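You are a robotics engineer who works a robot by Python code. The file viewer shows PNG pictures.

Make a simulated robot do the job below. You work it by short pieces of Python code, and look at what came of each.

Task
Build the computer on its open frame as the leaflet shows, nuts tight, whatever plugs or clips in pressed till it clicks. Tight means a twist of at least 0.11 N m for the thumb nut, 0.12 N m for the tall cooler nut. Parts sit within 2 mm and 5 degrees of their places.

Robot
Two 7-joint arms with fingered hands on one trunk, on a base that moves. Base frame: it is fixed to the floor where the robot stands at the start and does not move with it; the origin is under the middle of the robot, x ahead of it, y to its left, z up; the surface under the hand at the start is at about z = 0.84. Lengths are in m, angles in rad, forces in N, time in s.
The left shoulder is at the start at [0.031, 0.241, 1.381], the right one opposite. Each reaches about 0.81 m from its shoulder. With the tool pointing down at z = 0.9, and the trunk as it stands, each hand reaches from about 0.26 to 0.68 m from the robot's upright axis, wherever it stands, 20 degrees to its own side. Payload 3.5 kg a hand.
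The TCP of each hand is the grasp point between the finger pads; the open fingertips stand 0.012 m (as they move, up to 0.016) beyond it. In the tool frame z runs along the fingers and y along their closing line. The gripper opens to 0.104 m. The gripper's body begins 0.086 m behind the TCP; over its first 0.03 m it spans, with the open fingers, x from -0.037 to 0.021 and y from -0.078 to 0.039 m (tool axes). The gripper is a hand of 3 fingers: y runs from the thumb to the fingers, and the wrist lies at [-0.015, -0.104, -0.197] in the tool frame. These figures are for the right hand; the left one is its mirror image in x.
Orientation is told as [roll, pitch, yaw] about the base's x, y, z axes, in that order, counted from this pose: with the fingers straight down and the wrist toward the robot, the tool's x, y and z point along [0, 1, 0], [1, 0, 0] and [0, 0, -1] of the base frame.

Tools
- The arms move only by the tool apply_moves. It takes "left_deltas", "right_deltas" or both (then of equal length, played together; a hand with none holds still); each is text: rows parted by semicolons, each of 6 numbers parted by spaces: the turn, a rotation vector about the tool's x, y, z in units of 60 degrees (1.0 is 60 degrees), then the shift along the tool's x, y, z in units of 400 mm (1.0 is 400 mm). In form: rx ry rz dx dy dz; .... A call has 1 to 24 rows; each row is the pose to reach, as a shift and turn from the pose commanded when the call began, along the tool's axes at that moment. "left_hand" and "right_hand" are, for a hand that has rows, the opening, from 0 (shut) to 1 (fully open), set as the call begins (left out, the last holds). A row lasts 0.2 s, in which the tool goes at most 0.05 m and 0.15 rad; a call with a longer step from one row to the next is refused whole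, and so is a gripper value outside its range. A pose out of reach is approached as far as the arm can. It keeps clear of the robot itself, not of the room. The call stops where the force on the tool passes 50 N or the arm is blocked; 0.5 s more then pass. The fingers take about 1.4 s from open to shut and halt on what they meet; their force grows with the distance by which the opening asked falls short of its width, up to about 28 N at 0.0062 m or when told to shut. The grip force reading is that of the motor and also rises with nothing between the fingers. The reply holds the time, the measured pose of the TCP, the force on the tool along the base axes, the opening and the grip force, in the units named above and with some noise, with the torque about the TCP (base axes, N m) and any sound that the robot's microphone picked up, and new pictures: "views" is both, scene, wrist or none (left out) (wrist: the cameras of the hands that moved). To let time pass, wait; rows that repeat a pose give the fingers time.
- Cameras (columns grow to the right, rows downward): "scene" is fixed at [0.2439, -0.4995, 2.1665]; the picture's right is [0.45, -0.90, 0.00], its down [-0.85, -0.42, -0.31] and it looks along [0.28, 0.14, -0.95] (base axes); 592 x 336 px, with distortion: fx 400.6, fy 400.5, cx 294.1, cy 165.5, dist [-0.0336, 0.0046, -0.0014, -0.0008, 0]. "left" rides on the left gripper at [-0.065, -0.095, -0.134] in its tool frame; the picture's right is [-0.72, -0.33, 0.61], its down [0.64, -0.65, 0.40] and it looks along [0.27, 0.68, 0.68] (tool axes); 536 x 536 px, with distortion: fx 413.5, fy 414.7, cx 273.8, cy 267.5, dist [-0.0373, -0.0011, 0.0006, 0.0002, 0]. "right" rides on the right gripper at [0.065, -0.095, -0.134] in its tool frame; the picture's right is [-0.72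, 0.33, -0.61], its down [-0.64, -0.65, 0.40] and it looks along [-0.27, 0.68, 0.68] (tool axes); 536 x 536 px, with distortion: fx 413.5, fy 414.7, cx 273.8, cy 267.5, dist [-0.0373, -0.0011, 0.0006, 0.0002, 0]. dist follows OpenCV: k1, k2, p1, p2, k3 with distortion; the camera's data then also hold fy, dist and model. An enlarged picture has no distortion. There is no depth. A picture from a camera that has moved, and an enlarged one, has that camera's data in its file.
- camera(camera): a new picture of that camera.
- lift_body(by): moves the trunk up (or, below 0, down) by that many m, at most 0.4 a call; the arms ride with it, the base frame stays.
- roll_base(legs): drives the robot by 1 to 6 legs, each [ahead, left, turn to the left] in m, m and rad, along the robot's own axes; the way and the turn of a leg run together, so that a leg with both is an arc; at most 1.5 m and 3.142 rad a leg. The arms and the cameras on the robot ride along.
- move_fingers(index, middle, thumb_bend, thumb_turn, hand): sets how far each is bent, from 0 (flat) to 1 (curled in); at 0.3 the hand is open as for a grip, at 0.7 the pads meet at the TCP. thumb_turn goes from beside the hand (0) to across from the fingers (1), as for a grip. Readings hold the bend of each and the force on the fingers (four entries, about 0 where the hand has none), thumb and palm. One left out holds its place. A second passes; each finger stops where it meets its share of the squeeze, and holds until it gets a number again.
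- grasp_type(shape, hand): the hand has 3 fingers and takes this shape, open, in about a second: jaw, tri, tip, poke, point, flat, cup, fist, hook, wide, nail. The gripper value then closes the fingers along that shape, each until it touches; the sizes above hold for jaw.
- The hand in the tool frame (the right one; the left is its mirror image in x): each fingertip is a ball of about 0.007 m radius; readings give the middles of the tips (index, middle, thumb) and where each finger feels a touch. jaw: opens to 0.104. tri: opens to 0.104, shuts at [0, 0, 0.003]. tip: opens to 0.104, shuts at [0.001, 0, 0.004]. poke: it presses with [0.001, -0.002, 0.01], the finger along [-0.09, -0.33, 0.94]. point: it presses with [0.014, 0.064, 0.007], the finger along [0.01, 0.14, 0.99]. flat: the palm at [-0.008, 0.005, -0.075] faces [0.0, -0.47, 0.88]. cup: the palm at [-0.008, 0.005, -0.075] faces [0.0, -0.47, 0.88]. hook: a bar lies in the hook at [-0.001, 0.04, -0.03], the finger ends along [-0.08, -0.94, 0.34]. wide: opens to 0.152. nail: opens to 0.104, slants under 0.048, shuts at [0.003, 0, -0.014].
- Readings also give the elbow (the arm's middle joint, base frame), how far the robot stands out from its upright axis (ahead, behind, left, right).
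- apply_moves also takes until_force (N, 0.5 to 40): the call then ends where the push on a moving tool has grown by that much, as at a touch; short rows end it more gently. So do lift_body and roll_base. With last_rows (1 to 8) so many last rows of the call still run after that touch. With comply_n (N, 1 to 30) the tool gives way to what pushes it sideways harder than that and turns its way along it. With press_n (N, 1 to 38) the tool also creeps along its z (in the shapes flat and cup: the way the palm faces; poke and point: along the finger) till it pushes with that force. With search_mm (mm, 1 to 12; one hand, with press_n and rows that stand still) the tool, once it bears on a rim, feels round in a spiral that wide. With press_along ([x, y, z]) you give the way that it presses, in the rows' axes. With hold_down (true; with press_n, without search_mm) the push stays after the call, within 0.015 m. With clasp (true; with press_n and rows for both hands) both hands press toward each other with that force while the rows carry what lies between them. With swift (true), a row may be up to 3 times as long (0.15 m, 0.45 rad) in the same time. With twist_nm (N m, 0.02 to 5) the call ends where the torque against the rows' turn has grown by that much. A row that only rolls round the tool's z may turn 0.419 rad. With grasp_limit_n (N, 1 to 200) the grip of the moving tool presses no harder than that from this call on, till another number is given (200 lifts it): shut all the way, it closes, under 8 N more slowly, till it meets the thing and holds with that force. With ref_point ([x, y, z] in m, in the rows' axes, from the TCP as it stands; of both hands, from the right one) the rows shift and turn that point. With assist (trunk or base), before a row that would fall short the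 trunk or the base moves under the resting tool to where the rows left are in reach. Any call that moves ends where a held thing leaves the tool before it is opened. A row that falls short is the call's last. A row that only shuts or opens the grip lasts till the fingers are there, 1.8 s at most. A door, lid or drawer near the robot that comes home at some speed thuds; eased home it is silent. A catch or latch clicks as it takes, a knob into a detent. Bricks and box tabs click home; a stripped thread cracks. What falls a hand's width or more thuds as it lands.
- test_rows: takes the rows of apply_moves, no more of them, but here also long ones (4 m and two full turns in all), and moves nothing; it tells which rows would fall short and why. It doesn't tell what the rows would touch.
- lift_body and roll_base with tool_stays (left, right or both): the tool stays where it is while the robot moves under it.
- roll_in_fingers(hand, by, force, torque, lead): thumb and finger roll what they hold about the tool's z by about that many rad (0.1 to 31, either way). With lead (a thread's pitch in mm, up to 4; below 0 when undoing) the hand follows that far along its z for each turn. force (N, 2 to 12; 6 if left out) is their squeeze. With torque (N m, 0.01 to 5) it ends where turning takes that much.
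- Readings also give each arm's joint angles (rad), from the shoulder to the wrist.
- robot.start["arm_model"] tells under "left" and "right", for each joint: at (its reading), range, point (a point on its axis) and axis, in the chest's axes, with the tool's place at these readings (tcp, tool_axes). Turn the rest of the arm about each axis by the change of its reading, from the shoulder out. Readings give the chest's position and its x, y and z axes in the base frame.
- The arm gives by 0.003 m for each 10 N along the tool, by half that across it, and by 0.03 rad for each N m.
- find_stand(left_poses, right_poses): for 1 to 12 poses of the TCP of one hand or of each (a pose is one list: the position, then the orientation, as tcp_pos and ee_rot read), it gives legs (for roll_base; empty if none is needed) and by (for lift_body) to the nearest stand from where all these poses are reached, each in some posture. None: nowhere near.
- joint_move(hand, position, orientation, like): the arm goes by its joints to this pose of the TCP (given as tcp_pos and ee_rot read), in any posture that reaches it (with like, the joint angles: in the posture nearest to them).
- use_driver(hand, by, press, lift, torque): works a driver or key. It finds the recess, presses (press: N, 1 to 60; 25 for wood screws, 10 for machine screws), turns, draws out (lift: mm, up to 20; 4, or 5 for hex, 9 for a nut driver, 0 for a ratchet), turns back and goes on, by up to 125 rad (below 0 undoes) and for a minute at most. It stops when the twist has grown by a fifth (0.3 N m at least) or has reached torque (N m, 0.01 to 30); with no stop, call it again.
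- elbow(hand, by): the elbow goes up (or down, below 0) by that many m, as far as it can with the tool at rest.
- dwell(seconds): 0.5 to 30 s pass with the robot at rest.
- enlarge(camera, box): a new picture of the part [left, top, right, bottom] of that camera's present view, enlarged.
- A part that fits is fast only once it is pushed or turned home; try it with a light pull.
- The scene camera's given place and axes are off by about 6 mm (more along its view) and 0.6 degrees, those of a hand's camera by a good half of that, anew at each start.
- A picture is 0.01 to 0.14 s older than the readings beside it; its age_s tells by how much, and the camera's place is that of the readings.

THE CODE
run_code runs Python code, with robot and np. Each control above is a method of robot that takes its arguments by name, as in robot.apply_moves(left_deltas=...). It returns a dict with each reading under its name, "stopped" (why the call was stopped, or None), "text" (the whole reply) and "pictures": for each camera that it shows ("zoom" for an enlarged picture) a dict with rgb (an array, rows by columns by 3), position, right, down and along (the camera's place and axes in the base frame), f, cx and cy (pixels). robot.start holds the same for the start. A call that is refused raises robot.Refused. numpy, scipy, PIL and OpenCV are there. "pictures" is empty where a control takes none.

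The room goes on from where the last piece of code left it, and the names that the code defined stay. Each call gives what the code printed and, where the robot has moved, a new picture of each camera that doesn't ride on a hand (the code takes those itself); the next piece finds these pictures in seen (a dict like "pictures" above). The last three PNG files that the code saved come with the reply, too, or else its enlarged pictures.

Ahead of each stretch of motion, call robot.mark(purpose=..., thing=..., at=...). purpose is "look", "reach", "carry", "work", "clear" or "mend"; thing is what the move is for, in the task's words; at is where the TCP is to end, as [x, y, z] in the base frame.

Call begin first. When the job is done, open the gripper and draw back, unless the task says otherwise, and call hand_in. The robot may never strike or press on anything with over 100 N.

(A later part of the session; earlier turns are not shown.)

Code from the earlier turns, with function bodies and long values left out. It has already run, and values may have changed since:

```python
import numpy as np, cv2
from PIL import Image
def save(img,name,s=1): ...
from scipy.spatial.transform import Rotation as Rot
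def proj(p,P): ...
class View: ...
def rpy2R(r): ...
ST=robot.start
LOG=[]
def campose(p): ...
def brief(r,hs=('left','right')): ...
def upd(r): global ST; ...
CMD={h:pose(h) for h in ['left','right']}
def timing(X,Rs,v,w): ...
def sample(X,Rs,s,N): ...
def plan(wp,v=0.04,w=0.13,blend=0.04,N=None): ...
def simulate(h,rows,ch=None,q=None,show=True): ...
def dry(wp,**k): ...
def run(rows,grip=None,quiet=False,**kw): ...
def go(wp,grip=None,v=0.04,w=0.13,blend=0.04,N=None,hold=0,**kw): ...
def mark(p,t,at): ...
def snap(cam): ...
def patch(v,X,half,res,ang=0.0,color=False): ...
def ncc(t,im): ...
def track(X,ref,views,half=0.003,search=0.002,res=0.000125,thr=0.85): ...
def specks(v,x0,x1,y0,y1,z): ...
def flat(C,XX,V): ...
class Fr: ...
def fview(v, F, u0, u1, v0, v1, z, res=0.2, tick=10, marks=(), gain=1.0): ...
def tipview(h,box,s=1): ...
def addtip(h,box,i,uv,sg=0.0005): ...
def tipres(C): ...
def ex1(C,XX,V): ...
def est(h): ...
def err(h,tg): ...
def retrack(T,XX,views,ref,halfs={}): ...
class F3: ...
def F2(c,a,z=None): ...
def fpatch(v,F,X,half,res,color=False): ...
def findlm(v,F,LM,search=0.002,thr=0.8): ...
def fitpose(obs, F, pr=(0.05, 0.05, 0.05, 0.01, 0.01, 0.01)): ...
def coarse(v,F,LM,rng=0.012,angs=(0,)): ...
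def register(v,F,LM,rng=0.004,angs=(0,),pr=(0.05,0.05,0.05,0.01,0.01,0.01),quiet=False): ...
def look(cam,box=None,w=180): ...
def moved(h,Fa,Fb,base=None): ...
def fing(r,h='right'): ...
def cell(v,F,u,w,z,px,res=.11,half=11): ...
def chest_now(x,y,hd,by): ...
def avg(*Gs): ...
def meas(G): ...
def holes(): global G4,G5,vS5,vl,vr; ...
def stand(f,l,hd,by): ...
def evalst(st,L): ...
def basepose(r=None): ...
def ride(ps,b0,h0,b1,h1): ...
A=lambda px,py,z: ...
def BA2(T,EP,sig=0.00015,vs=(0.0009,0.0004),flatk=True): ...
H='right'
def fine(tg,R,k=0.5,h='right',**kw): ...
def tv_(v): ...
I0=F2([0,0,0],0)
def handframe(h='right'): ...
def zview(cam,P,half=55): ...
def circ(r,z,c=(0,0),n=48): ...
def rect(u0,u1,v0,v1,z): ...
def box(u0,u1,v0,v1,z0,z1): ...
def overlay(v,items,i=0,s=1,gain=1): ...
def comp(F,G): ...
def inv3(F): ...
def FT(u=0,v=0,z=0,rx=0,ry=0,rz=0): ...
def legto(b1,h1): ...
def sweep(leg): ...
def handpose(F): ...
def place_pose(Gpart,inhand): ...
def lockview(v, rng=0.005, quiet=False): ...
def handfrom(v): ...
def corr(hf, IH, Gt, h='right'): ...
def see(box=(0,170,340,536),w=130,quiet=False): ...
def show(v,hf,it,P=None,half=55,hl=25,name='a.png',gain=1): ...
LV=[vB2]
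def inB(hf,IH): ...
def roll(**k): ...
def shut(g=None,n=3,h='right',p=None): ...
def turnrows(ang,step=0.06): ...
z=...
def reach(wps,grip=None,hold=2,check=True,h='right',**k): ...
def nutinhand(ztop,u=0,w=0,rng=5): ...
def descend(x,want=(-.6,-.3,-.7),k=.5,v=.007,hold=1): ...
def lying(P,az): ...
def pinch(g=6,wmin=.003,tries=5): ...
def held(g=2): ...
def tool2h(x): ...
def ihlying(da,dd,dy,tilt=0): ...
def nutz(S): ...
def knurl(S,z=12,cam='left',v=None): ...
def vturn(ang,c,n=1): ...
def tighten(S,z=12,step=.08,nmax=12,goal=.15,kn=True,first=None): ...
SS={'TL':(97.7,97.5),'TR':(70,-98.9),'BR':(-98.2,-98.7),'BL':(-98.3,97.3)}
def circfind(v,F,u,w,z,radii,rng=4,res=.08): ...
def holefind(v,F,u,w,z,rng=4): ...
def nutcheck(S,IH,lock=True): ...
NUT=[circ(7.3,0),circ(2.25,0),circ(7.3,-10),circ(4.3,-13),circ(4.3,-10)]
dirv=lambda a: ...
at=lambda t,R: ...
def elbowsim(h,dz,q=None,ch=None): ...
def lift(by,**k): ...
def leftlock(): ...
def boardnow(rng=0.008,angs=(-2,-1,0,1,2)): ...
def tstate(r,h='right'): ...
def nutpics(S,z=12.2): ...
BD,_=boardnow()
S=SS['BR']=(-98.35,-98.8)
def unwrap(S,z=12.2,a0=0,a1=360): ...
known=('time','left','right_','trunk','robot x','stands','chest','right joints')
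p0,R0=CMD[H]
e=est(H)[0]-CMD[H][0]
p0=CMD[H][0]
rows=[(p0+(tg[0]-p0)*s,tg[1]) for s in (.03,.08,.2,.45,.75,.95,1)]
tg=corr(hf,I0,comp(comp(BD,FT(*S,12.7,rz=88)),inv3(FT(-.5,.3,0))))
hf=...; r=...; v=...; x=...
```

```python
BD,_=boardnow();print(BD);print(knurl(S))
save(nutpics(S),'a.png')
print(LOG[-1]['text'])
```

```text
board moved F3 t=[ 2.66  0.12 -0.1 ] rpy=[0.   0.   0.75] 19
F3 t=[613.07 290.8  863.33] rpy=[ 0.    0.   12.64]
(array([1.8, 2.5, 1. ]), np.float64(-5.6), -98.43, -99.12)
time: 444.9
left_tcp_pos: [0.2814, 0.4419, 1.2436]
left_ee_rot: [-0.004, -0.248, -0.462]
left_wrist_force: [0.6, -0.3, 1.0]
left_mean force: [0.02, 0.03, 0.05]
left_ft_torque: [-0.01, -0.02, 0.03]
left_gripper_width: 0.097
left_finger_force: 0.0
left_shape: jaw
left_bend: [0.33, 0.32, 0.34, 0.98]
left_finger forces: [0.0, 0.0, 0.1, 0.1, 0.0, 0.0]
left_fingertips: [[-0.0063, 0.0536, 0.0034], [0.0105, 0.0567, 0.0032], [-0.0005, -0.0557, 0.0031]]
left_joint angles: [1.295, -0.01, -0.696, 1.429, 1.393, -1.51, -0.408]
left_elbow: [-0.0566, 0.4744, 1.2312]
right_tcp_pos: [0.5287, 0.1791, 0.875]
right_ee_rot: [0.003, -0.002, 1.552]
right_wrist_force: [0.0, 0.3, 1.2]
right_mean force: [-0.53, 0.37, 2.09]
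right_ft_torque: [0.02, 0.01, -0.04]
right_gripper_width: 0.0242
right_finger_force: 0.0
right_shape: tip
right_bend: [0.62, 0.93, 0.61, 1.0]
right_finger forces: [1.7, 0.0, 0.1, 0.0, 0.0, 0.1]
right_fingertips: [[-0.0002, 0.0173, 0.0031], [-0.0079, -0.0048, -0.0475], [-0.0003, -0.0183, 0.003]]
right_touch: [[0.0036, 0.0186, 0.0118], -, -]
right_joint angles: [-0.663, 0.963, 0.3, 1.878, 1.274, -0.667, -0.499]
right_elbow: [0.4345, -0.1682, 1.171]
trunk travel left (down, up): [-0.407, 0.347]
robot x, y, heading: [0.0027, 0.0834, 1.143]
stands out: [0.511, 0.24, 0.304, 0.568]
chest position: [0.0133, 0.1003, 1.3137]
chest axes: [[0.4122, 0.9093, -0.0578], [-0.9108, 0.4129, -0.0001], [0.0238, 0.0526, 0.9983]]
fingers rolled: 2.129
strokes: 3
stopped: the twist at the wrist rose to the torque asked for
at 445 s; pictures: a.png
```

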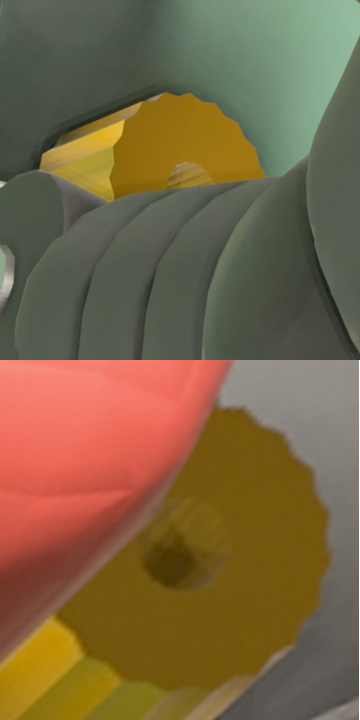

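```python
leftlock()
tg=place_pose(comp(BD,FT(*S,29,rz=76)),FT(1,-2.5,0));mark('mend','thumb nut',BD.mm(*S,13))
p0,R0=CMD[H]
r=reach([(p0+[0,0,.012],R0),tg],hold=0,v=.007,blend=.004)
r=upd(robot.grasp_type(shape='jaw',hand=H));brief(r,[H]);fing(r)
e=est(H)[0]-CMD[H][0];print(e)
tg=place_pose(comp(BD,FT(*S,12.5,rz=76)),FT(1,-2.5,0));tg=(tg[0]-.3*e,tg[1]);p0=CMD[H][0]
rows=[(p0+(tg[0]-p0)*s,tg[1]) for s in (.03,.08,.2,.45,.75,.95,1,1)]
r=run({H:rows},grip={H:.2});fing(r)
v,hf=see();print(comp(inv3(BD),hf),hf.inv(BD.mm(*S,12.2))*1e3);a,b=show(v,hf,[(comp(BD,FT(*S,12.2)),NUT)],half=70,hl=30)
print(nutinhand(BD.t[2]+.0122)[1],knurl(S))
```

```text
lock left n 18 / 19 med 0.039 board off [-0.1  1.2 -1.8] 0.01
right rows 5 err 0.0001 margin 0.43 clear 0.098 tab row 0 elbow [ 0.4353 -0.1718  1.1806] q [-0.72  0.98  0.39  1.91  1.31 -0.7  -0.5 ]
t 446.3 stopped None {}
  right [0.537  0.1713 0.891 ] [ 0.1 -0.1 88.5] F [0.0, 0.0, 0.5] T [0.02, 0.01, -0.05] w 0.0219 g 0.1 el [0.4352, -0.1704, 1.1784]
  err right [ 1.1 -0.4 -1.   0.8  2.4 -3.4]
t 447.2 stopped None {}
  right [0.5368 0.1713 0.8909] [ 0.1 -0.1 88.5] F [-0.3, 0.0, 0.5] T [0.01, 0.03, 0.0] w 0.097 g 0.0 el [0.4352, -0.1704, 1.1784]
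    [0.31, 0.33, 0.33, 0.98] [[0.0052, 0.0568, 0.003], [-0.0112, 0.0566, 0.0043], [0.0002, -0.0579, 0.0026]] [0.0, 0.1, 0.1, 0.0, 0.0, 0.0] None
[ 0.0009 -0.0004 -0.0011]
t 451.1 stopped None {}
  right [0.5348 0.1708 0.8751] [ 0.1 -0.1 88.5] F [0.0, -0.3, -0.1] T [-0.02, -0.04, 0.0] w 0.0199 g 0.0 el [0.4299, -0.171, 1.1737]
    [0.62, 0.62, 0.63, 1.0] [[0.007, 0.0167, 0.004], [-0.0112, 0.018, 0.0042], [0.0003, -0.0178, 0.0027]] [0.0, 0.0, 0.0, 0.1, 0.0, 0.1] None
 lock right n 1 / 1 med 0.004 board off [ 0.  -0.5 -0.9] 0.0
F3 t=[-103.04  -98.68   12.29] rpy=[ 0.16 -0.07 75.76] [ 1.0364 -4.5784 -0.0778]
  nut in hand 1.20 -4.48 z 0.61 score 0.90
[ 1.2    -4.48    0.6088] (array([1.9, 2.7, 1.1]), np.float64(-5.2), -98.27, -99.44)
at 451 s; pictures: scene, a.png
```

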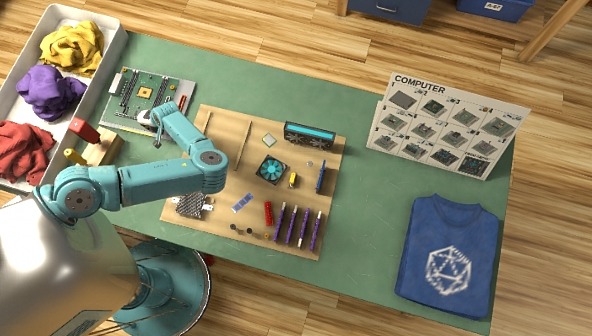

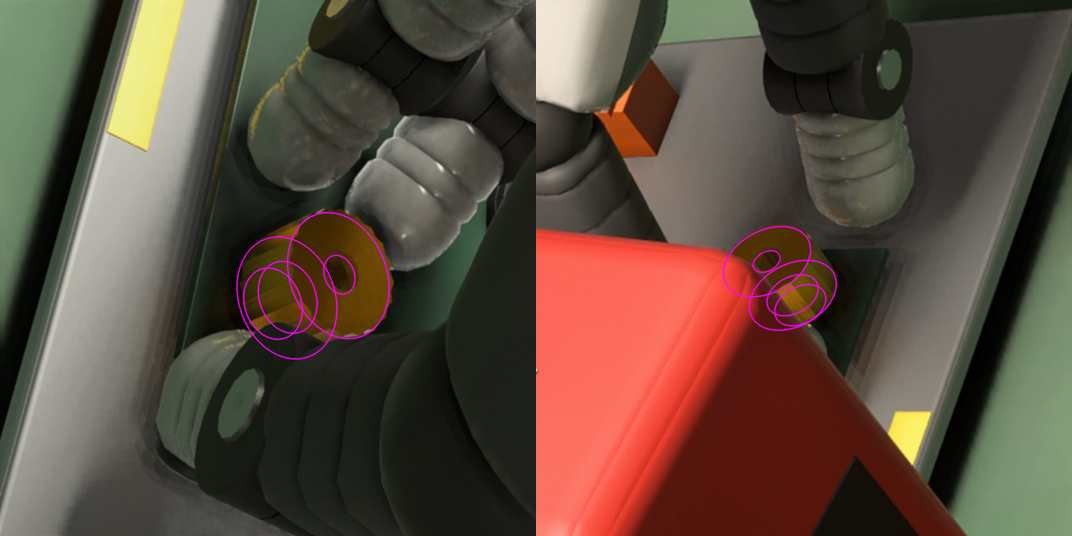

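```python
def nih(S,z=12.2):
    hf=handframe();zt=(BD.t[2]-hf.t[2])*1e3+z-.6;x=hf.inv(BD.mm(*S,z))*1e3
    a=zview(H,BD.mm(*S,z),40);u,w,s=circfind(tv_(a),I0,x[0],x[1],zt,(2.25,7.2),3);print('  nut in hand',round(u,2),round(w,2),round(zt,2),round(s,2),'by pose',np.round(x,1));return np.array([u,w,zt])
p0,R0=CMD[H];r=run({H:[(p0+R0@[-.0019,0,-.0003],R0)]*2});x=nih(S)
if abs(x[1]+2.3)<.9:
    mark('work','thumb nut',CMD[H][0])
    r=upd(robot.move_fingers(hand=H,index=.71,middle=.71,thumb_bend=.71));tstate(r);fing(r)
v,hf=see();a,b=show(v,hf,[],half=70,hl=30)
```

```text
t 451.5 stopped None {}
  right [0.5374 0.1712 0.8754] [ 0.   0.1 88.5] F [-0.3, -0.2, -0.9] T [0.0, -0.02, -0.02] w 0.0199 g 0.0 el [0.4346, -0.1682, 1.1739]
  nut in hand 2.14 -2.94 -0.62 0.88 by pose [ 1.1 -2.1 -0. ]
  t 452.8 None yaw 88.6 T [-0.01, 0.05, 0.13] F [-1.9, 6.6, 0.7] w 0.0059 [19.3, 14.3, 0.0, 0.0, 18.3, 0.0] [[0.5, 6.8, 4.3], [-10.2, 3.2, 2.5], [-0.9, -6.9, 3.8]] {}
    [0.69, 0.7, 0.69, 1.0] [[0.0034, 0.008, 0.0045], [-0.0131, 0.0062, 0.0032], [-0.001, -0.0118, 0.0038]] [19.3, 14.3, 0.0, 0.0, 18.3, 0.0] [[0.0005, 0.0068, 0.0043], [-0.0102, 0.0032, 0.0025], [-0.0009, -0.0069, 0.0038]]
 lock right n 1 / 1 med 0.004 board off [-0.9  0.1 -0.5] 0.01
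at 453 s; pictures: scene, a.png
```

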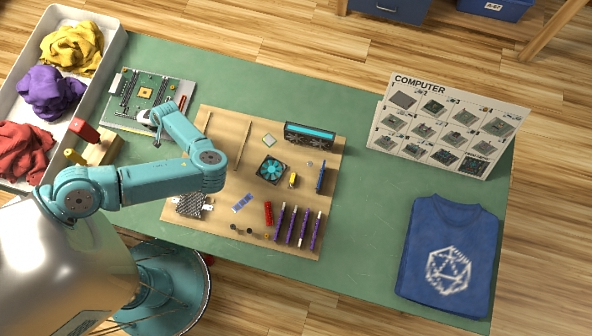

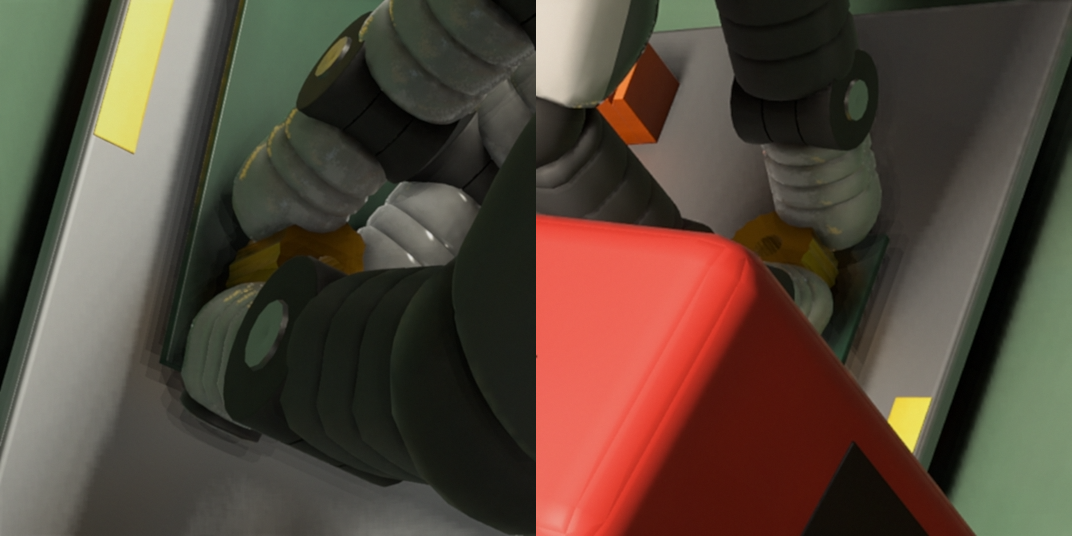

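```python
def tnut(r,cl):
    R=rpy2R(r['right_ee_rot']);F=np.array(r.get('right_mean force') or r['right_wrist_force']);F=np.array(r['right_wrist_force']);return r['right_ft_torque'][2]-np.cross(R@cl,F)[2]
cl=np.array([-.0038,-.0007,0]);hist=[]
for i in range(5):
    F=np.array(ST['right_wrist_force'])*[1,1,0];sh=F*0.00013 if np.linalg.norm(F)>2.5 else F*0
    c=CMD[H][0]+CMD[H][1]@cl;p,R=vturn(.08,c)[0]
    r=run({H:[(p+sh,R)]},quiet=True);tstate(r);hist.append(tnut(r,cl));print('     on nut %.3f'%hist[-1])
    t=r['right_touch']
    if len(hist)>1 and np.mean(hist[-2:])>.16 or np.hypot(*r['right_wrist_force'][:2])>8 or t[1] is None or t[0] is None: break
v,hf=see();a,b=show(v,hf,[],half=70,hl=30)
```

```text
t 453.4 None yaw 84.1 T [-0.05, 0.01, -0.04] F [1.6, -1.2, 0.8] w 0.0059 [7.7, 9.2, 0.0, 0.0, 14.6, 0.1] [[4.2, 5.1, 4.4], [-6.6, 5.3, 4.0], [0.3, -5.9, 4.2]] {}
     on nut -0.037
  t 454.1 None yaw 79.5 T [0.03, 0.01, 0.04] F [2.9, -2.2, 0.4] w 0.0076 [17.9, 19.2, 0.1, 0.0, 8.9, 0.0] [[5.0, 7.8, 6.2], [-7.2, 3.1, 5.5], [-0.1, -6.1, 3.0]] {}
     on nut 0.044
  t 454.8 None yaw 75.2 T [-0.05, 0.0, -0.06] F [1.9, 1.5, 0.1] w 0.0087 [10.9, 4.9, 0.1, 0.0, 8.1, 0.0] [[4.0, 5.9, 5.4], [-6.1, 3.8, 2.1], [0.4, -7.9, 4.4]] {}
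     on nut -0.068
  t 455.5 None yaw 70.3 T [-0.02, 0.0, -0.01] F [0.2, -3.2, 0.6] w 0.0077 [14.8, 4.9, 0.0, 0.1, 17.5, 0.0] [[3.6, 7.5, 4.7], [-7.1, 5.3, 3.0], [-0.3, -4.8, 3.7]] {}
     on nut 0.000
  t 456.2 None yaw 65.9 T [0.08, 0.0, 0.09] F [2.0, -1.5, 0.6] w 0.0078 [19.3, 3.9, 0.1, 0.0, 19.5, 0.1] [[4.0, 7.2, 6.4], [-5.8, 3.0, 2.0], [0.0, -6.9, 1.8]] {}
     on nut 0.090
 lock right n 3 / 3 med 0.030 board off [-0.2 -1.4 -0.6] 0.04
at 456 s; pictures: scene, a.png
```

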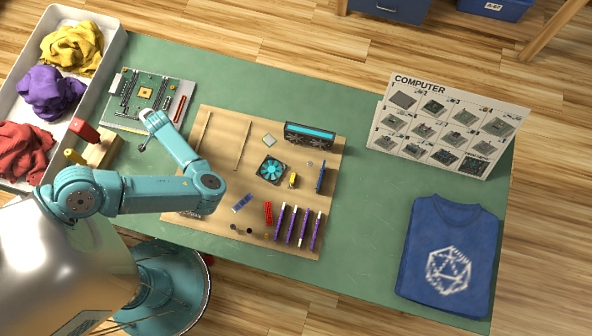

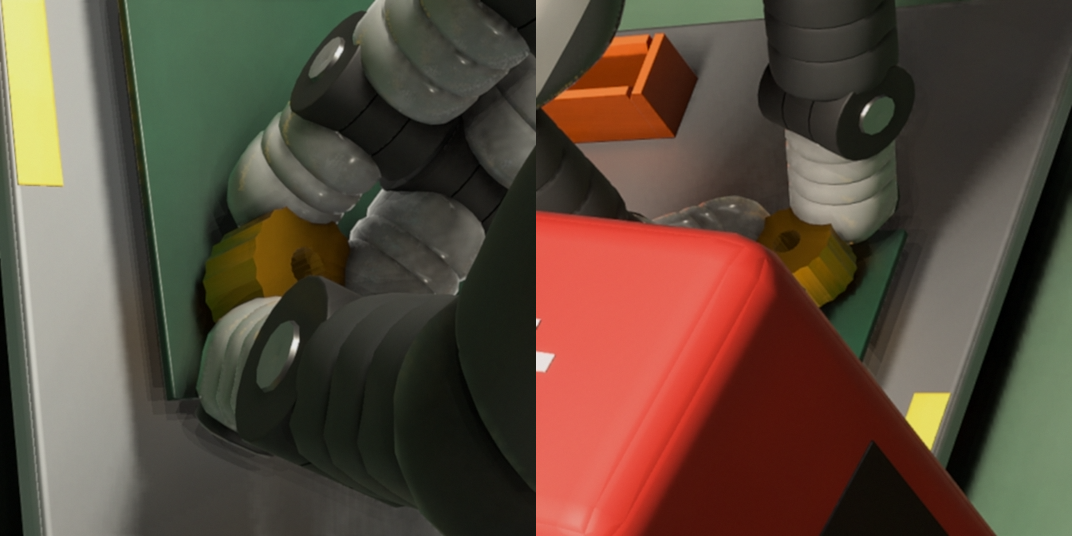

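```python
r=run({H:[CMD[H]]*2},grip={H:.2});fing(r)
BD,_=boardnow();print(knurl(S))
import os,glob
print(os.getcwd(),len(os.listdir('.')),sorted(os.listdir('.'))[-20:])
z=robot.enlarge(camera='left',box=[100,100,140,140]);print(z['text'][:600],z['taken'])
```

```text
t 457.1 stopped None {}
  right [0.5369 0.1738 0.8744] [ 0.1 -0.2 65.9] F [-0.8, 0.4, 0.4] T [0.03, 0.01, 0.02] w 0.0175 g 0.2 el [0.3855, -0.1747, 1.1264]
    [0.63, 0.69, 0.62, 1.0] [[0.0049, 0.0161, 0.004], [-0.0115, 0.0108, 0.0018], [-0.0017, -0.0169, 0.0023]] [0.0, 0.0, 0.2, 0.1, 0.1, 0.0] None
  board moved F3 t=[-0.19 -0.29  0.06] rpy=[-0.    0.    0.04] 19
(array([2.4, 1.2, 1. ]), np.float64(-4.7), -98.19, -99.28)
/workdir/runs/start0 10 ['.link', '.mark', '.new', '.shown', 'a.png', 'b.png', 'c.png', 'now.json', 'pics', 'printed.txt']
Traceback (most recent call last):
  File "code138", line 5, in <module>
    z=robot.enlarge(camera='left',box=[100,100,140,140]);print(z['text'][:600],z['taken'])
                                                                               ~^^^^^^^^^
KeyError: 'taken'
at 457 s; pictures: scene, 1821_zoom.png, 1823_zoom.png, 1824_zoom.png
```

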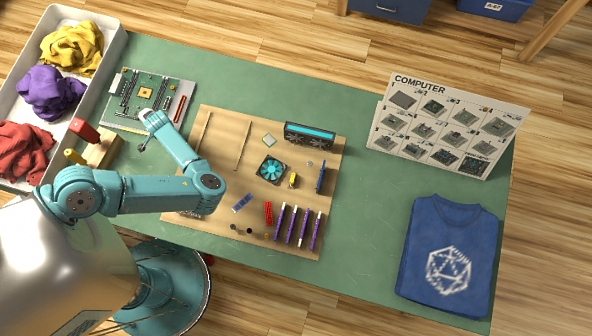

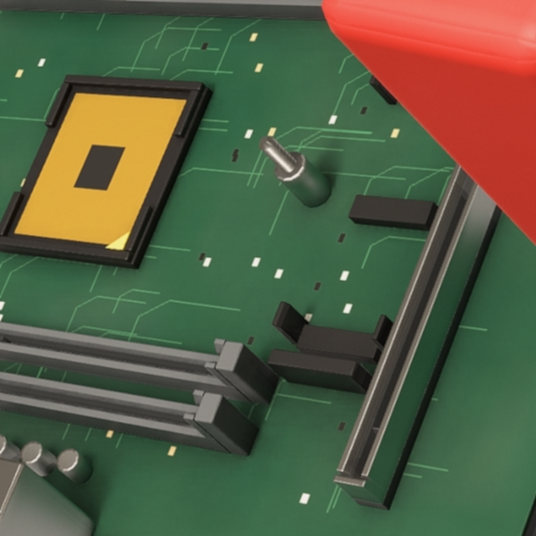

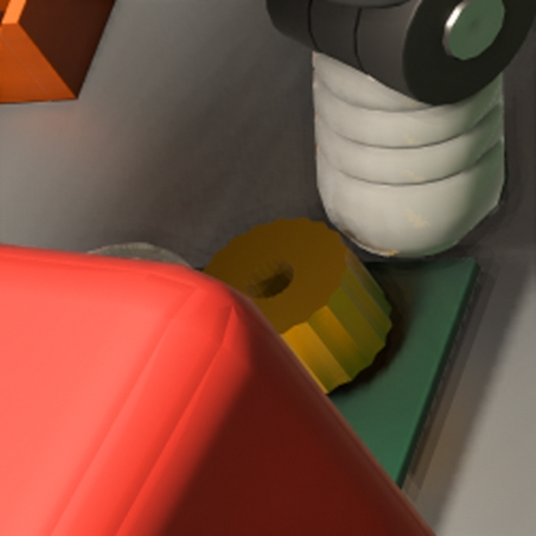

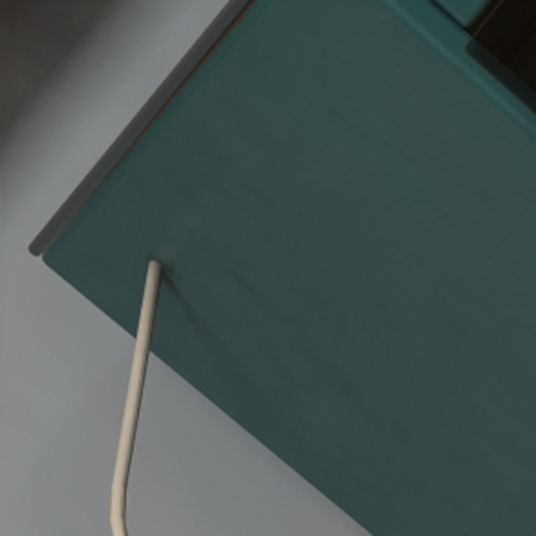

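```python
fl=sorted(os.listdir('pics'),key=lambda s:int(s.split('_')[0]) if s.split('_')[0].isdigit() else 0);print(len(fl));print([f for f in fl if f.split('_')[0].isdigit() and 1535<int(f.split('_')[0])<1615])
im=Image.open('pics/1592_zoom.png');print(im.info)
```

```text
3188
['1536_zoom.png', '1536_zoom.json', '1537_zoom.json', '1537_zoom.png', '1538_zoom.json', '1538_zoom.png', '1539_zoom.png', '1539_zoom.json', '1540_zoom.png', '1540_zoom.json', '1541_zoom.json', '1541_zoom.png', '1542_zoom.png', '1542_zoom.json', '1543_right.png', '1543_right.json', '1544_zoom.png', '1544_zoom.json', '1545_left.png', '1545_left.json', '1546_zoom.json', '1546_zoom.png', '1547_scene.png', '1547_scene.json', '1554_left.json', '1554_left.png', '1555_zoom.png', '1555_zoom.json', '1556_right.png', '1556_right.json', '1557_zoom.png', '1557_zoom.json', '1558_zoom.png', '1558_zoom.json', '1559_zoom.json', '1559_zoom.png', '1560_zoom.png', '1560_zoom.json', '1561_zoom.png', '1561_zoom.json', '1562_zoom.json', '1562_zoom.png', '1563_zoom.json', '1563_zoom.png', '1564_zoom.png', '1564_zoom.json', '1565_zoom.json', '1565_zoom.png', '1566_right.png', '1566_right.json', '1567_zoom.png', '1567_zoom.json', '1568_left.png', '1568_left.json', '1569_zoom.json', '1569_zoom.png', '1570_scene.png', '1570_scene.json', '1572_left.json', '1572_left.png', '1573_zoom.png', '1573_zoom.json', '1574_right.png', '1574_right.json', '1575_zoom.json', '1575_zoom.png', '1576_zoom.json', '1576_zoom.png', '1577_zoom.json', '1577_zoom.png', '1578_zoom.json', '1578_zoom.png', '1579_zoom.json', '1579_zoom.png', '1580_zoom.png', '1580_zoom.json', '1581_zoom.png', '1581_zoom.json', '1582_zoom.png', '1582_zoom.json', '1583_zoom.json', '1583_zoom.png', '1584_right.png', '1584_right.json', '1585_zoom.json', '1585_zoom.png',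 '1586_left.json', '1586_left.png', '1587_zoom.json', '1587_zoom.png', '1588_scene.json', '1588_scene.png', '1589_scene.png', '1589_scene.json', '1591_left.png', '1591_left.json', '1592_zoom.png', '1592_zoom.json', '1593_scene.json', '1593_scene.png', '1594_right.png', '1594_right.json', '1595_zoom.png', '1595_zoom.json', '1596_left.json', '1596_left.png', '1597_zoom.png', '1597_zoom.json', '1599_right.png', '1599_right.json', '1600_zoom.json', '1600_zoom.png', '1601_left.png', '1601_left.json', '1602_zoom.png', '1602_zoom.json', '1604_right.png', '1604_right.json', '1605_zoom.json', '1605_zoom.png', '1606_left.json', '1606_left.png', '1607_zoom.json', '1607_zoom.png', '1608_scene.png', '1608_scene.json', '1610_zoom.json', '1610_zoom.png', '1611_zoom.png', '1611_zoom.json', '1612_zoom.png', '1612_zoom.json', '1613_zoom.json', '1613_zoom.png', '1614_left.png', '1614_left.json']
{}
at 457 s; pictures: none, as the robot has not moved
```

```python
import json
print(open('pics/1592_zoom.json').read()[:600])
def loadpic(n):
    d=json.load(open('pics/%d_zoom.json'%n));d['rgb']=np.array(Image.open('pics/%d_zoom.png'%n).convert('RGB'));return d
prev=[int(f.split('_')[0]) for f in fl if f.endswith('_left.png')]
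cand=[n+1 for n in prev if 1490<n<1830 and os.path.exists('pics/%d_zoom.png'%(n+1))];print(cand)
```

```text
{"position": [0.1424, 0.4389, 1.351], "right": [-0.4699, -0.5711, -0.6732], "down": [-0.1924, 0.8104, -0.5533], "along": [0.8615, -0.1305, -0.4907], "f": 6223.0, "cx": -2741.4, "cy": 579.9, "age_s": 0.031}
[1493, 1498, 1500, 1514, 1546, 1555, 1569, 1573, 1587, 1592, 1597, 1602, 1607, 1615, 1619, 1647, 1699, 1704, 1720, 1734, 1741, 1745, 1747, 1770, 1775, 1795, 1815, 1823]
at 457 s; pictures: none, as the robot has not moved
```

```python
BDold=F2([.6105,.29013],11.89,BD.t[2]);ims=[]
for n in [1500,1514,1546,1555,1569,1573,1587,1592,1607,1615]:
    d=loadpic(n)
    for k in('position','right','down','along'): d[k]=np.array(d[k])
    w=View('left',d);w.pos0,w.R0,w.d=LV[0].pos0,LV[0].R0,LV[0].d
    u0,w0,s=circfind(w,BDold,-98.4,-99,12.2,(2.25,),3)
    im=fview(w,BDold,u0-11,u0+9,w0-9,w0+11,12.2,res=.08,tick=0,gain=1.6).copy();cv2.putText(im,str(n),(5,15),0,.5,(255,255,255));ims.append(im)
save(np.vstack([np.hstack(ims[:5]),np.hstack(ims[5:])]),'a.png')
```

```text
at 457 s; pictures: a.png
```

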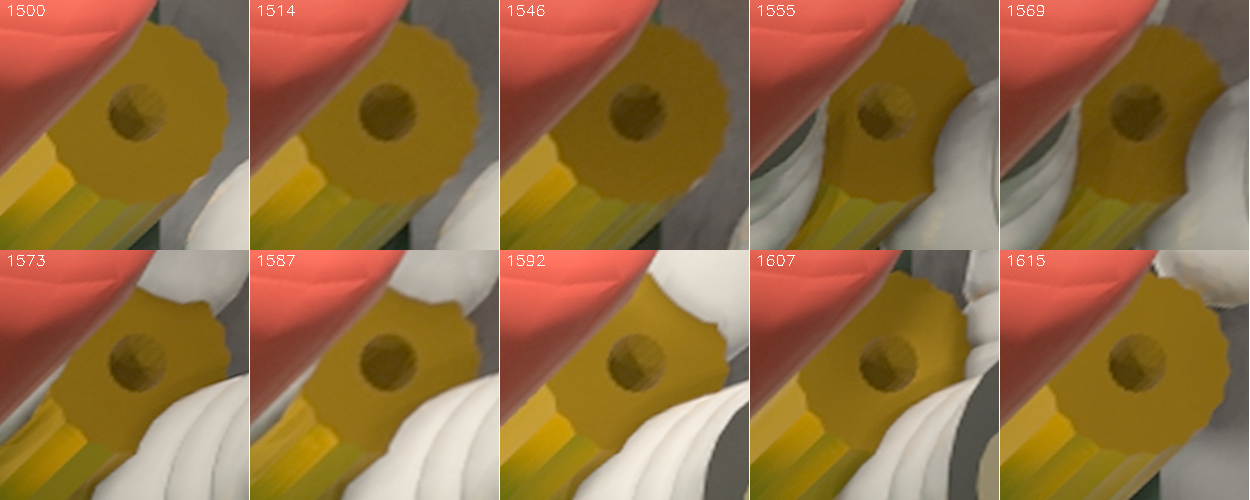

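```python
tg=place_pose(comp(BD,FT(*S,12.6,rz=88)),FT(1.0,-2.0,0));mark('reach','thumb nut',tg[0])
r=go({H:[tg]},w=.11,hold=2);fing(r);err(H,tg);x=nih(S)
v,hf=see();a,b=show(v,hf,[],half=70,hl=30)
```

```text
t 459.0 stopped None {}
  right [0.5357 0.1707 0.876 ] [ -0.2   0.1 100.8] F [0.5, -0.7, -0.5] T [0.0, 0.02, 0.01] w 0.0228 g 0.0 el [0.4518, -0.1567, 1.1835]
    [0.62, 0.62, 0.61, 1.0] [[0.0064, 0.0187, 0.0037], [-0.011, 0.0172, 0.0043], [-0.0001, -0.0186, 0.0025]] [0.0, 0.1, 0.0, 0.0, 0.0, 0.0] None
  err right [-1.  -1.   0.3 -0.6 -3.4  1. ]
  nut in hand 2.24 -4.23 -1.31 0.91 by pose [ 1.8 -3.1 -0.7]
 lock right n 1 / 1 med 0.014 board off [-0.8 -1.5 -2.8] -0.01
at 459 s; pictures: scene, a.png
```

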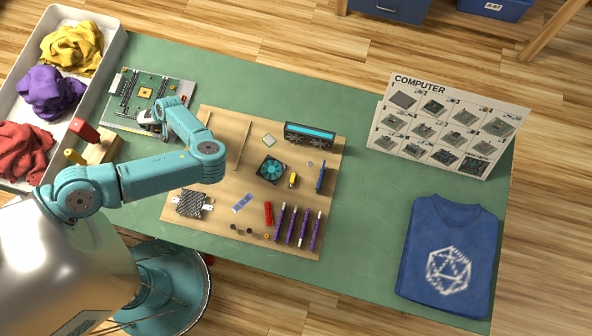

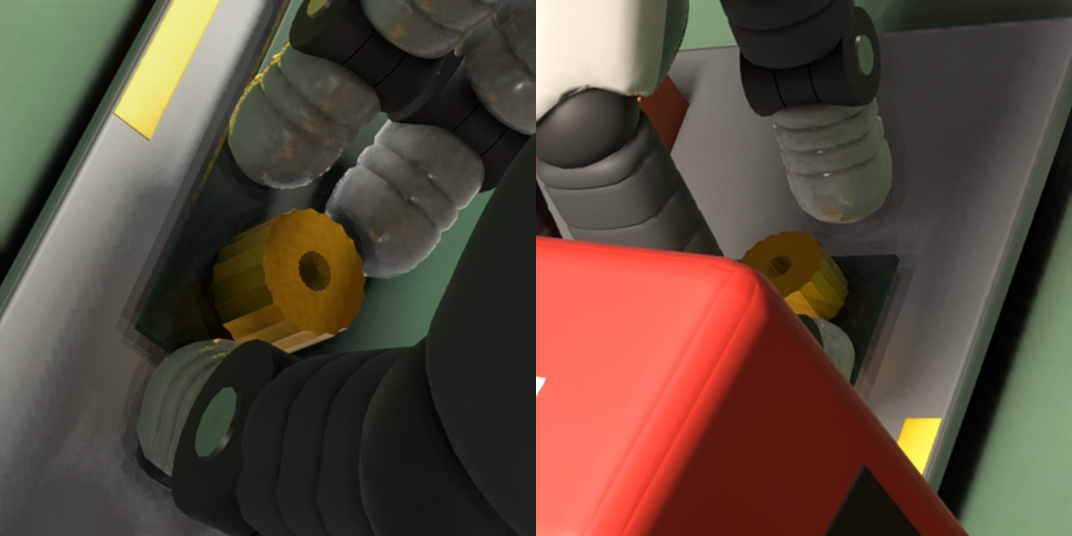

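```python
def leftnut(S,z=12.2,lab=''):
    b=zview('left',BD.mm(*S,z),12);b.pos0,b.R0,b.d=LV[0].pos0,LV[0].R0,LV[0].d
    u0,w0,s=circfind(b,BD,*S,z,(2.25,),3)
    im=fview(b,BD,u0-11,u0+9,w0-9,w0+11,z,res=.08,tick=0,gain=1.6).copy();cv2.putText(im,lab,(5,15),0,.5,(255,255,255))
    for k in range(20):
        t=np.radians(18*k-4.7);c=lambda r_:(int(round((11-r_*np.sin(t))/.08)),int(round((9-r_*np.cos(t))/.08)));cv2.line(im,c(6.2),c(6.8),(0,255,255),1)
    return im
def stroke(ang,cl,n,tw=None,yield_=.0001):
    F=np.array(ST['right_wrist_force'])*[1,1,0];sh=F*yield_ if np.linalg.norm(F)>2.5 else F*0
    c=CMD[H][0]+CMD[H][1]@cl;rows=[(p+sh*min(1,(i+1)/2),R) for i,(p,R) in enumerate(vturn(ang,c,n))]
    r=run({H:rows},quiet=True,**({'twist_nm':tw} if tw else {}));tstate(r);t=tnut(r,cl);print('     on nut %.3f'%t);return r,t
p0,R0=CMD[H];r=run({H:[(p0+R0@[-.0013,.0005,0],R0)]*2});x=nih(S)
if abs(x[1]+2.4)<1:
    mark('work','thumb nut',CMD[H][0]);ims=[leftnut(S,lab='before')]
    r,ok=pinch(20);cl=np.array([-.0024,.0008,0]);hist=[]
    for ang in (.36,.18,.18,.18):
        r,t=stroke(ang,cl,int(round(ang/.06)));ims.append(leftnut(S,lab='%.2f'%t));hist.append(t);tt=r['right_touch']
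        if t>.18 or (len(hist)>1 and np.mean(hist[-2:])>.15) or np.hypot(*r['right_wrist_force'][:2])>7 or tt[0] is None or tt[1] is None or min(tt[0][1],tt[1][1])<.003: break
    save(np.hstack(ims),'a.png')
```

```text
t 459.7 stopped None {}
  right [0.5373 0.1723 0.8748] [ -0.2   0.2 100.7] F [0.7, 0.6, 0.2] T [0.03, -0.01, 0.03] w 0.0227 g 0.0 el [0.4547, -0.1555, 1.184]
  nut in hand 1.43 -2.29 0.05 0.93 by pose [ 0.8 -1.4  0.7]
t 462.7 stopped None {}
  right [0.5373 0.1716 0.8746] [ -0.2   0.1 100.7] F [-2.6, 1.1, 0.2] T [0.03, 0.0, 0.01] w 0.0061 g 20.3 el [0.4514, -0.1569, 1.1845]
    [0.69, 0.69, 0.66, 1.0] [[0.0049, 0.0097, 0.0036], [-0.0114, 0.0085, 0.0035], [0.0001, -0.0103, 0.0017]] [13.6, 9.7, 0.1, 0.0, 16.0, 0.0] [[0.0028, 0.006, 0.0038], [-0.0066, 0.005, 0.0042], [0.0003, -0.0056, 0.0021]]
  t 464.4 None yaw 80.0 T [0.04, 0.0, 0.07] F [-3.8, 1.0, 0.1] w 0.0061 [13.0, 9.4, 0.0, 0.0, 15.3, 0.0] [[2.9, 5.0, 3.0], [-7.9, 4.1, 6.0], [-2.1, -5.7, 2.0]] {}
     on nut 0.066
  t 465.4 None yaw 70.1 T [0.04, -0.05, 0.15] F [-2.5, -1.0, -0.6] w 0.0064 [13.1, 12.2, 0.0, 0.0, 18.9, 0.0] [[3.8, 5.1, 3.3], [-7.8, 6.0, 5.9], [-1.6, -6.7, 1.9]] {}
     on nut 0.153
  t 466.5 None yaw 59.5 T [0.01, -0.01, 0.06] F [0.2, 7.1, 0.9] w 0.0029 [0.0, 6.3, 0.1, 0.0, 0.0, 0.0] [None, [-9.1, 3.3, 4.3], None] {}
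     on nut 0.042
at 466 s; pictures: scene, a.png
```

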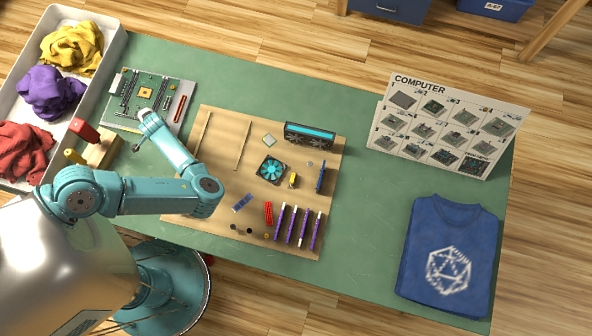

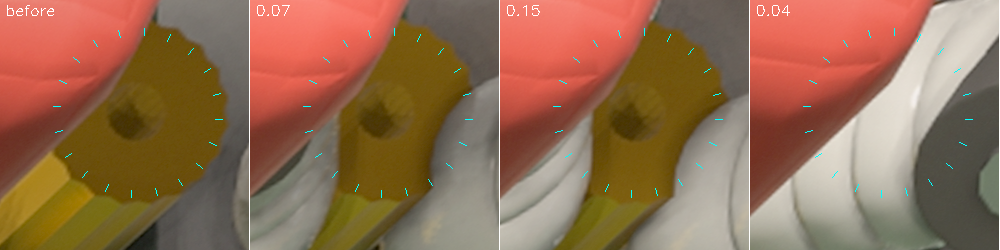

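```python
mark('clear','thumb nut',CMD[H][0])
r=run({H:[CMD[H]]*2},grip={H:.26});fing(r)
BD,_=boardnow(rng=.014,angs=(-4,-3,-2,-1,0,1,2,3,4));print(BD,knurl(S))
v,hf=see();print(hf.inv(BD.mm(*S,12.2))*1e3);a,b=show(v,hf,[(comp(BD,FT(*S,12.2)),NUT)],half=70,hl=30);save(np.hstack(ims[:3]+[leftnut(S)]),'b.png',1.3)
```

```text
t 468.8 stopped None {}
  right [0.5376 0.1784 0.8768] [ 0.2 -0.8 59.3] F [-0.7, -1.3, -0.4] T [0.0, 0.0, -0.01] w 0.027 g 0.1 el [0.3744, -0.1693, 1.1156]
    [0.6, 0.6, 0.6, 1.0] [[0.0059, 0.0197, 0.0045], [-0.0101, 0.0195, 0.0042], [-0.0007, -0.0219, 0.0042]] [0.0, 0.0, 0.0, 0.0, 0.0, 0.0] None
  board moved F3 t=[ 0.08 -0.34  0.11] rpy=[-0.   -0.    0.21] 19
F3 t=[613.11 290.16 863.33] rpy=[ 0.    0.   12.89] (array([1.7, 0.4, 0.8]), np.float64(5.6), -98.11, -99.28)
 lock right n 3 / 3 med 0.047 board off [ 0.1 -0.2 -0.3] -0.07
[-5.5981 -5.4207 -2.0741]
at 469 s; pictures: scene, a.png, b.png
```

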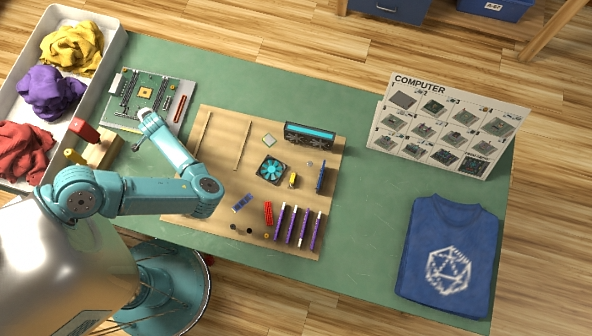

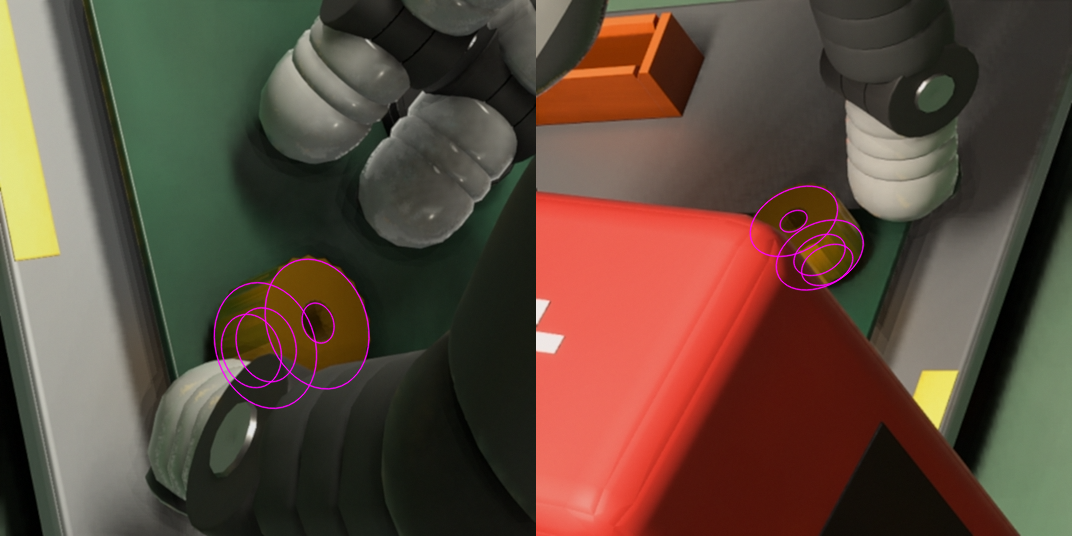

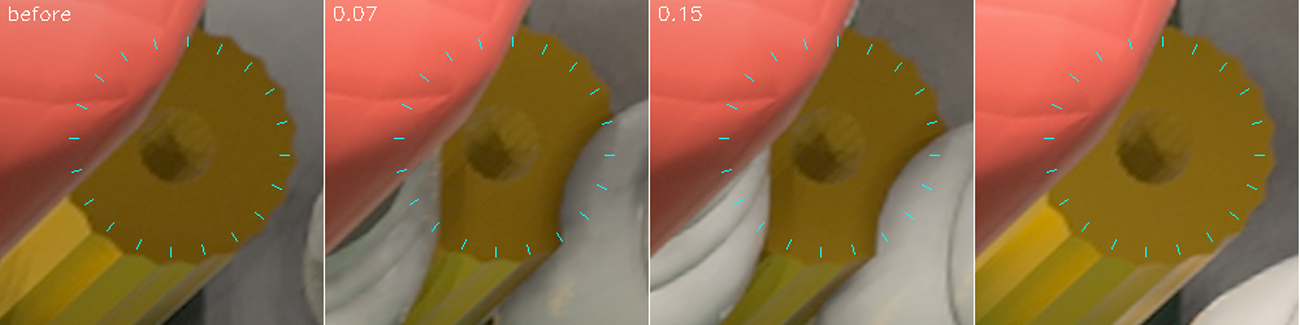

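```python
def phase(w,F,S,z=12.2,ret=False,R=7.3,hr=2.25,zr=(3,8.5),rng=3):
    u0,w0,s=circfind(w,F,*S,z,(hr,),rng);p=w.fixed()[0]
    d=F.R.T@(p['position']-F.mm(u0,w0,z));az=np.arctan2(d[1],d[0])
    th=az+np.radians(np.arange(-62,62,.25));zz=z-np.linspace(*zr,20)
    P=F((u0+R*np.cos(th)[None]+0*zz[:,None])/1e3,(w0+R*np.sin(th)[None]+0*zz[:,None])/1e3,zz[:,None]/1e3+0*th);uv=proj(p,P).astype(np.float32)
    im=cv2.remap(p['rgb'],uv[...,0],uv[...,1],cv2.INTER_CUBIC).astype(np.float32)
    ok=(im[...,1]>1.7*im[...,2])&(im[...,1]>.55*im[...,0])&(im[...,0]>.8*im[...,1]);ok=cv2.erode(ok.astype(np.uint8),np.ones((3,15)))>0
    L=np.log(cv2.GaussianBlur(im,(0,0),3)+10);g=np.gradient(L,axis=1)[...,:2];n=ok.sum(0)
    g=np.linalg.norm((g*ok[...,None]).sum(0)/np.maximum(n,1)[:,None],axis=1)*(n>5);g=g**1.5
    c=np.sum((g-g[n>5].mean()*(n>5))*np.exp(20j*th)) if (n>5).any() else 0
    out=(round(float(np.degrees(np.angle(c))/20),1),round(float(abs(c)/(g.sum()+1e-9)),2),int((n>5).sum()/4))
    return (out,im,th) if ret else out
prev=[int(f.split('_')[0]) for f in os.listdir('pics') if f.endswith('_left.png')]
cand=sorted(n+1 for n in prev if 1495<n and os.path.exists('pics/%d_zoom.png'%(n+1)));rows=[]
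for n in cand:
    d=loadpic(n)
    if d['f']<3000: continue
    for k in('position','right','down','along'): d[k]=np.array(d[k])
    w=View('left',d);w.pos0,w.R0,w.d=LV[0].pos0,LV[0].R0,LV[0].d
    F=BDold if n<1722 else BD
    o,im,th=phase(w,F,(-98.4,-99),ret=True);print(n,o)
    im=cv2.resize((255*(im.clip(0,255)/255)**.6).astype(np.uint8),None,fx=2,fy=1.5);cv2.putText(im,str(n),(5,15),0,.5,(255,255,255));rows.append(im)
save(np.vstack(rows),'a.png')
```

```text
1498 (-5.7, 0.75, 94)
1500 (-5.2, 0.75, 94)
1514 (-5.2, 0.7, 94)
1546 (-5.2, 0.7, 94)
1555 (-4.4, 0.55, 46)
1569 (-3.5, 0.3, 44)
1573 (4.2, 0.47, 74)
1587 (4.6, 0.57, 75)
1592 (-4.9, 0.7, 69)
1597 (-4.8, 0.71, 69)
1602 (-7.5, 0.62, 76)
1607 (-6.6, 0.53, 85)
1615 (-5.1, 0.74, 93)
1619 (-5.1, 0.75, 93)
1647 (-5.3, 0.73, 94)
1699 (-4.8, 0.73, 93)
1704 (-5.8, 0.74, 93)
1720 (-2.7, 0.69, 73)
1734 (-6.8, 0.58, 78)
1741 (-7.4, 0.73, 78)
1745 (-6.8, 0.72, 77)
1770 (-6.8, 0.58, 77)
1775 (-6.9, 0.69, 77)
1795 (-5.6, 0.39, 34)
1815 (-8.2, 0.56, 80)
1823 (-8.1, 0.66, 80)
1844 (-8.3, 0.38, 80)
1851 (8.5, 0.68, 81)
1857 (8.1, 0.68, 33)
1860 (-8.2, 0.74, 34)
1863 (0.0, 0.0, 0)
1871 (-7.5, 0.64, 81)
1885 (-8.8, 0.41, 81)
1887 (-7.6, 0.6, 81)
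at 469 s; pictures: a.png
```

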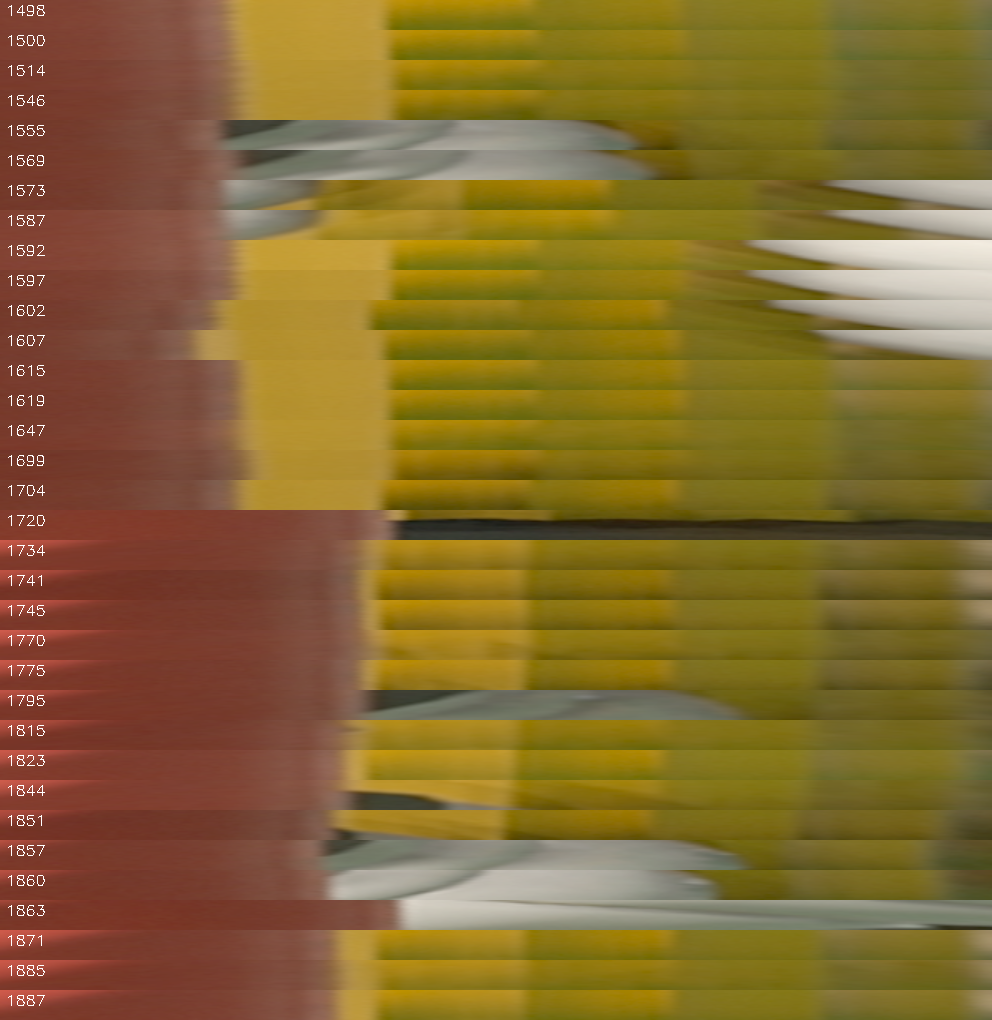

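```python
cand=sorted(n+1 for n in prev if n<1490 and os.path.exists('pics/%d_zoom.png'%(n+1)));rows=[]
for n in cand:
    d=loadpic(n)
    if d['f']<3000: continue
    for k in('position','right','down','along'): d[k]=np.array(d[k])
    w=View('left',d);p=w.fixed()[0]
    for k in ('TL','TR'):
        uv=proj(p,BDold.mm(*SS[k],12))
        if (uv>100).all() and (uv<436).all():
            o,im,th=phase(w,BDold,SS[k],ret=True,rng=7);print(n,k,o,round(d['f']))
            im=cv2.resize((255*(im.clip(0,255)/255)**.6).astype(np.uint8),None,fx=2,fy=1.5);cv2.putText(im,str(n)+k,(5,15),0,.5,(255,255,255));rows.append(im)
save(np.vstack(rows),'a.png')
```

```text
800 TL (0.0, 0.0, 0) 4430
826 TL (0.0, 0.0, 0) 4422
834 TR (0.0, 0.0, 0) 6223
849 TL (0.0, 0.0, 0) 4422
866 TL (0.0, 0.0, 0) 6150
883 TL (0.0, 0.0, 0) 6150
900 TL (0.0, 0.0, 0) 6150
917 TL (0.0, 0.0, 0) 6150
949 TL (0.0, 0.0, 0) 6150
1002 TL (-3.6, 0.19, 19) 6150
1043 TL (-0.5, 0.59, 18) 6150
1092 TR (0.0, 0.0, 0) 5007
1147 TR (0.0, 0.0, 0) 5502
1188 TR (-8.1, 0.65, 124) 6107
1192 TR (-7.8, 0.68, 124) 6107
1205 TR (8.6, 0.8, 124) 6107
1214 TR (8.1, 0.81, 124) 6223
1221 TR (7.4, 0.72, 124) 6223
1224 TR (7.5, 0.72, 124) 6223
1227 TR (7.1, 0.75, 124) 6223
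1231 TR (7.2, 0.73, 124) 6223
1234 TR (6.4, 0.72, 124) 6223
at 469 s; pictures: a.png
```

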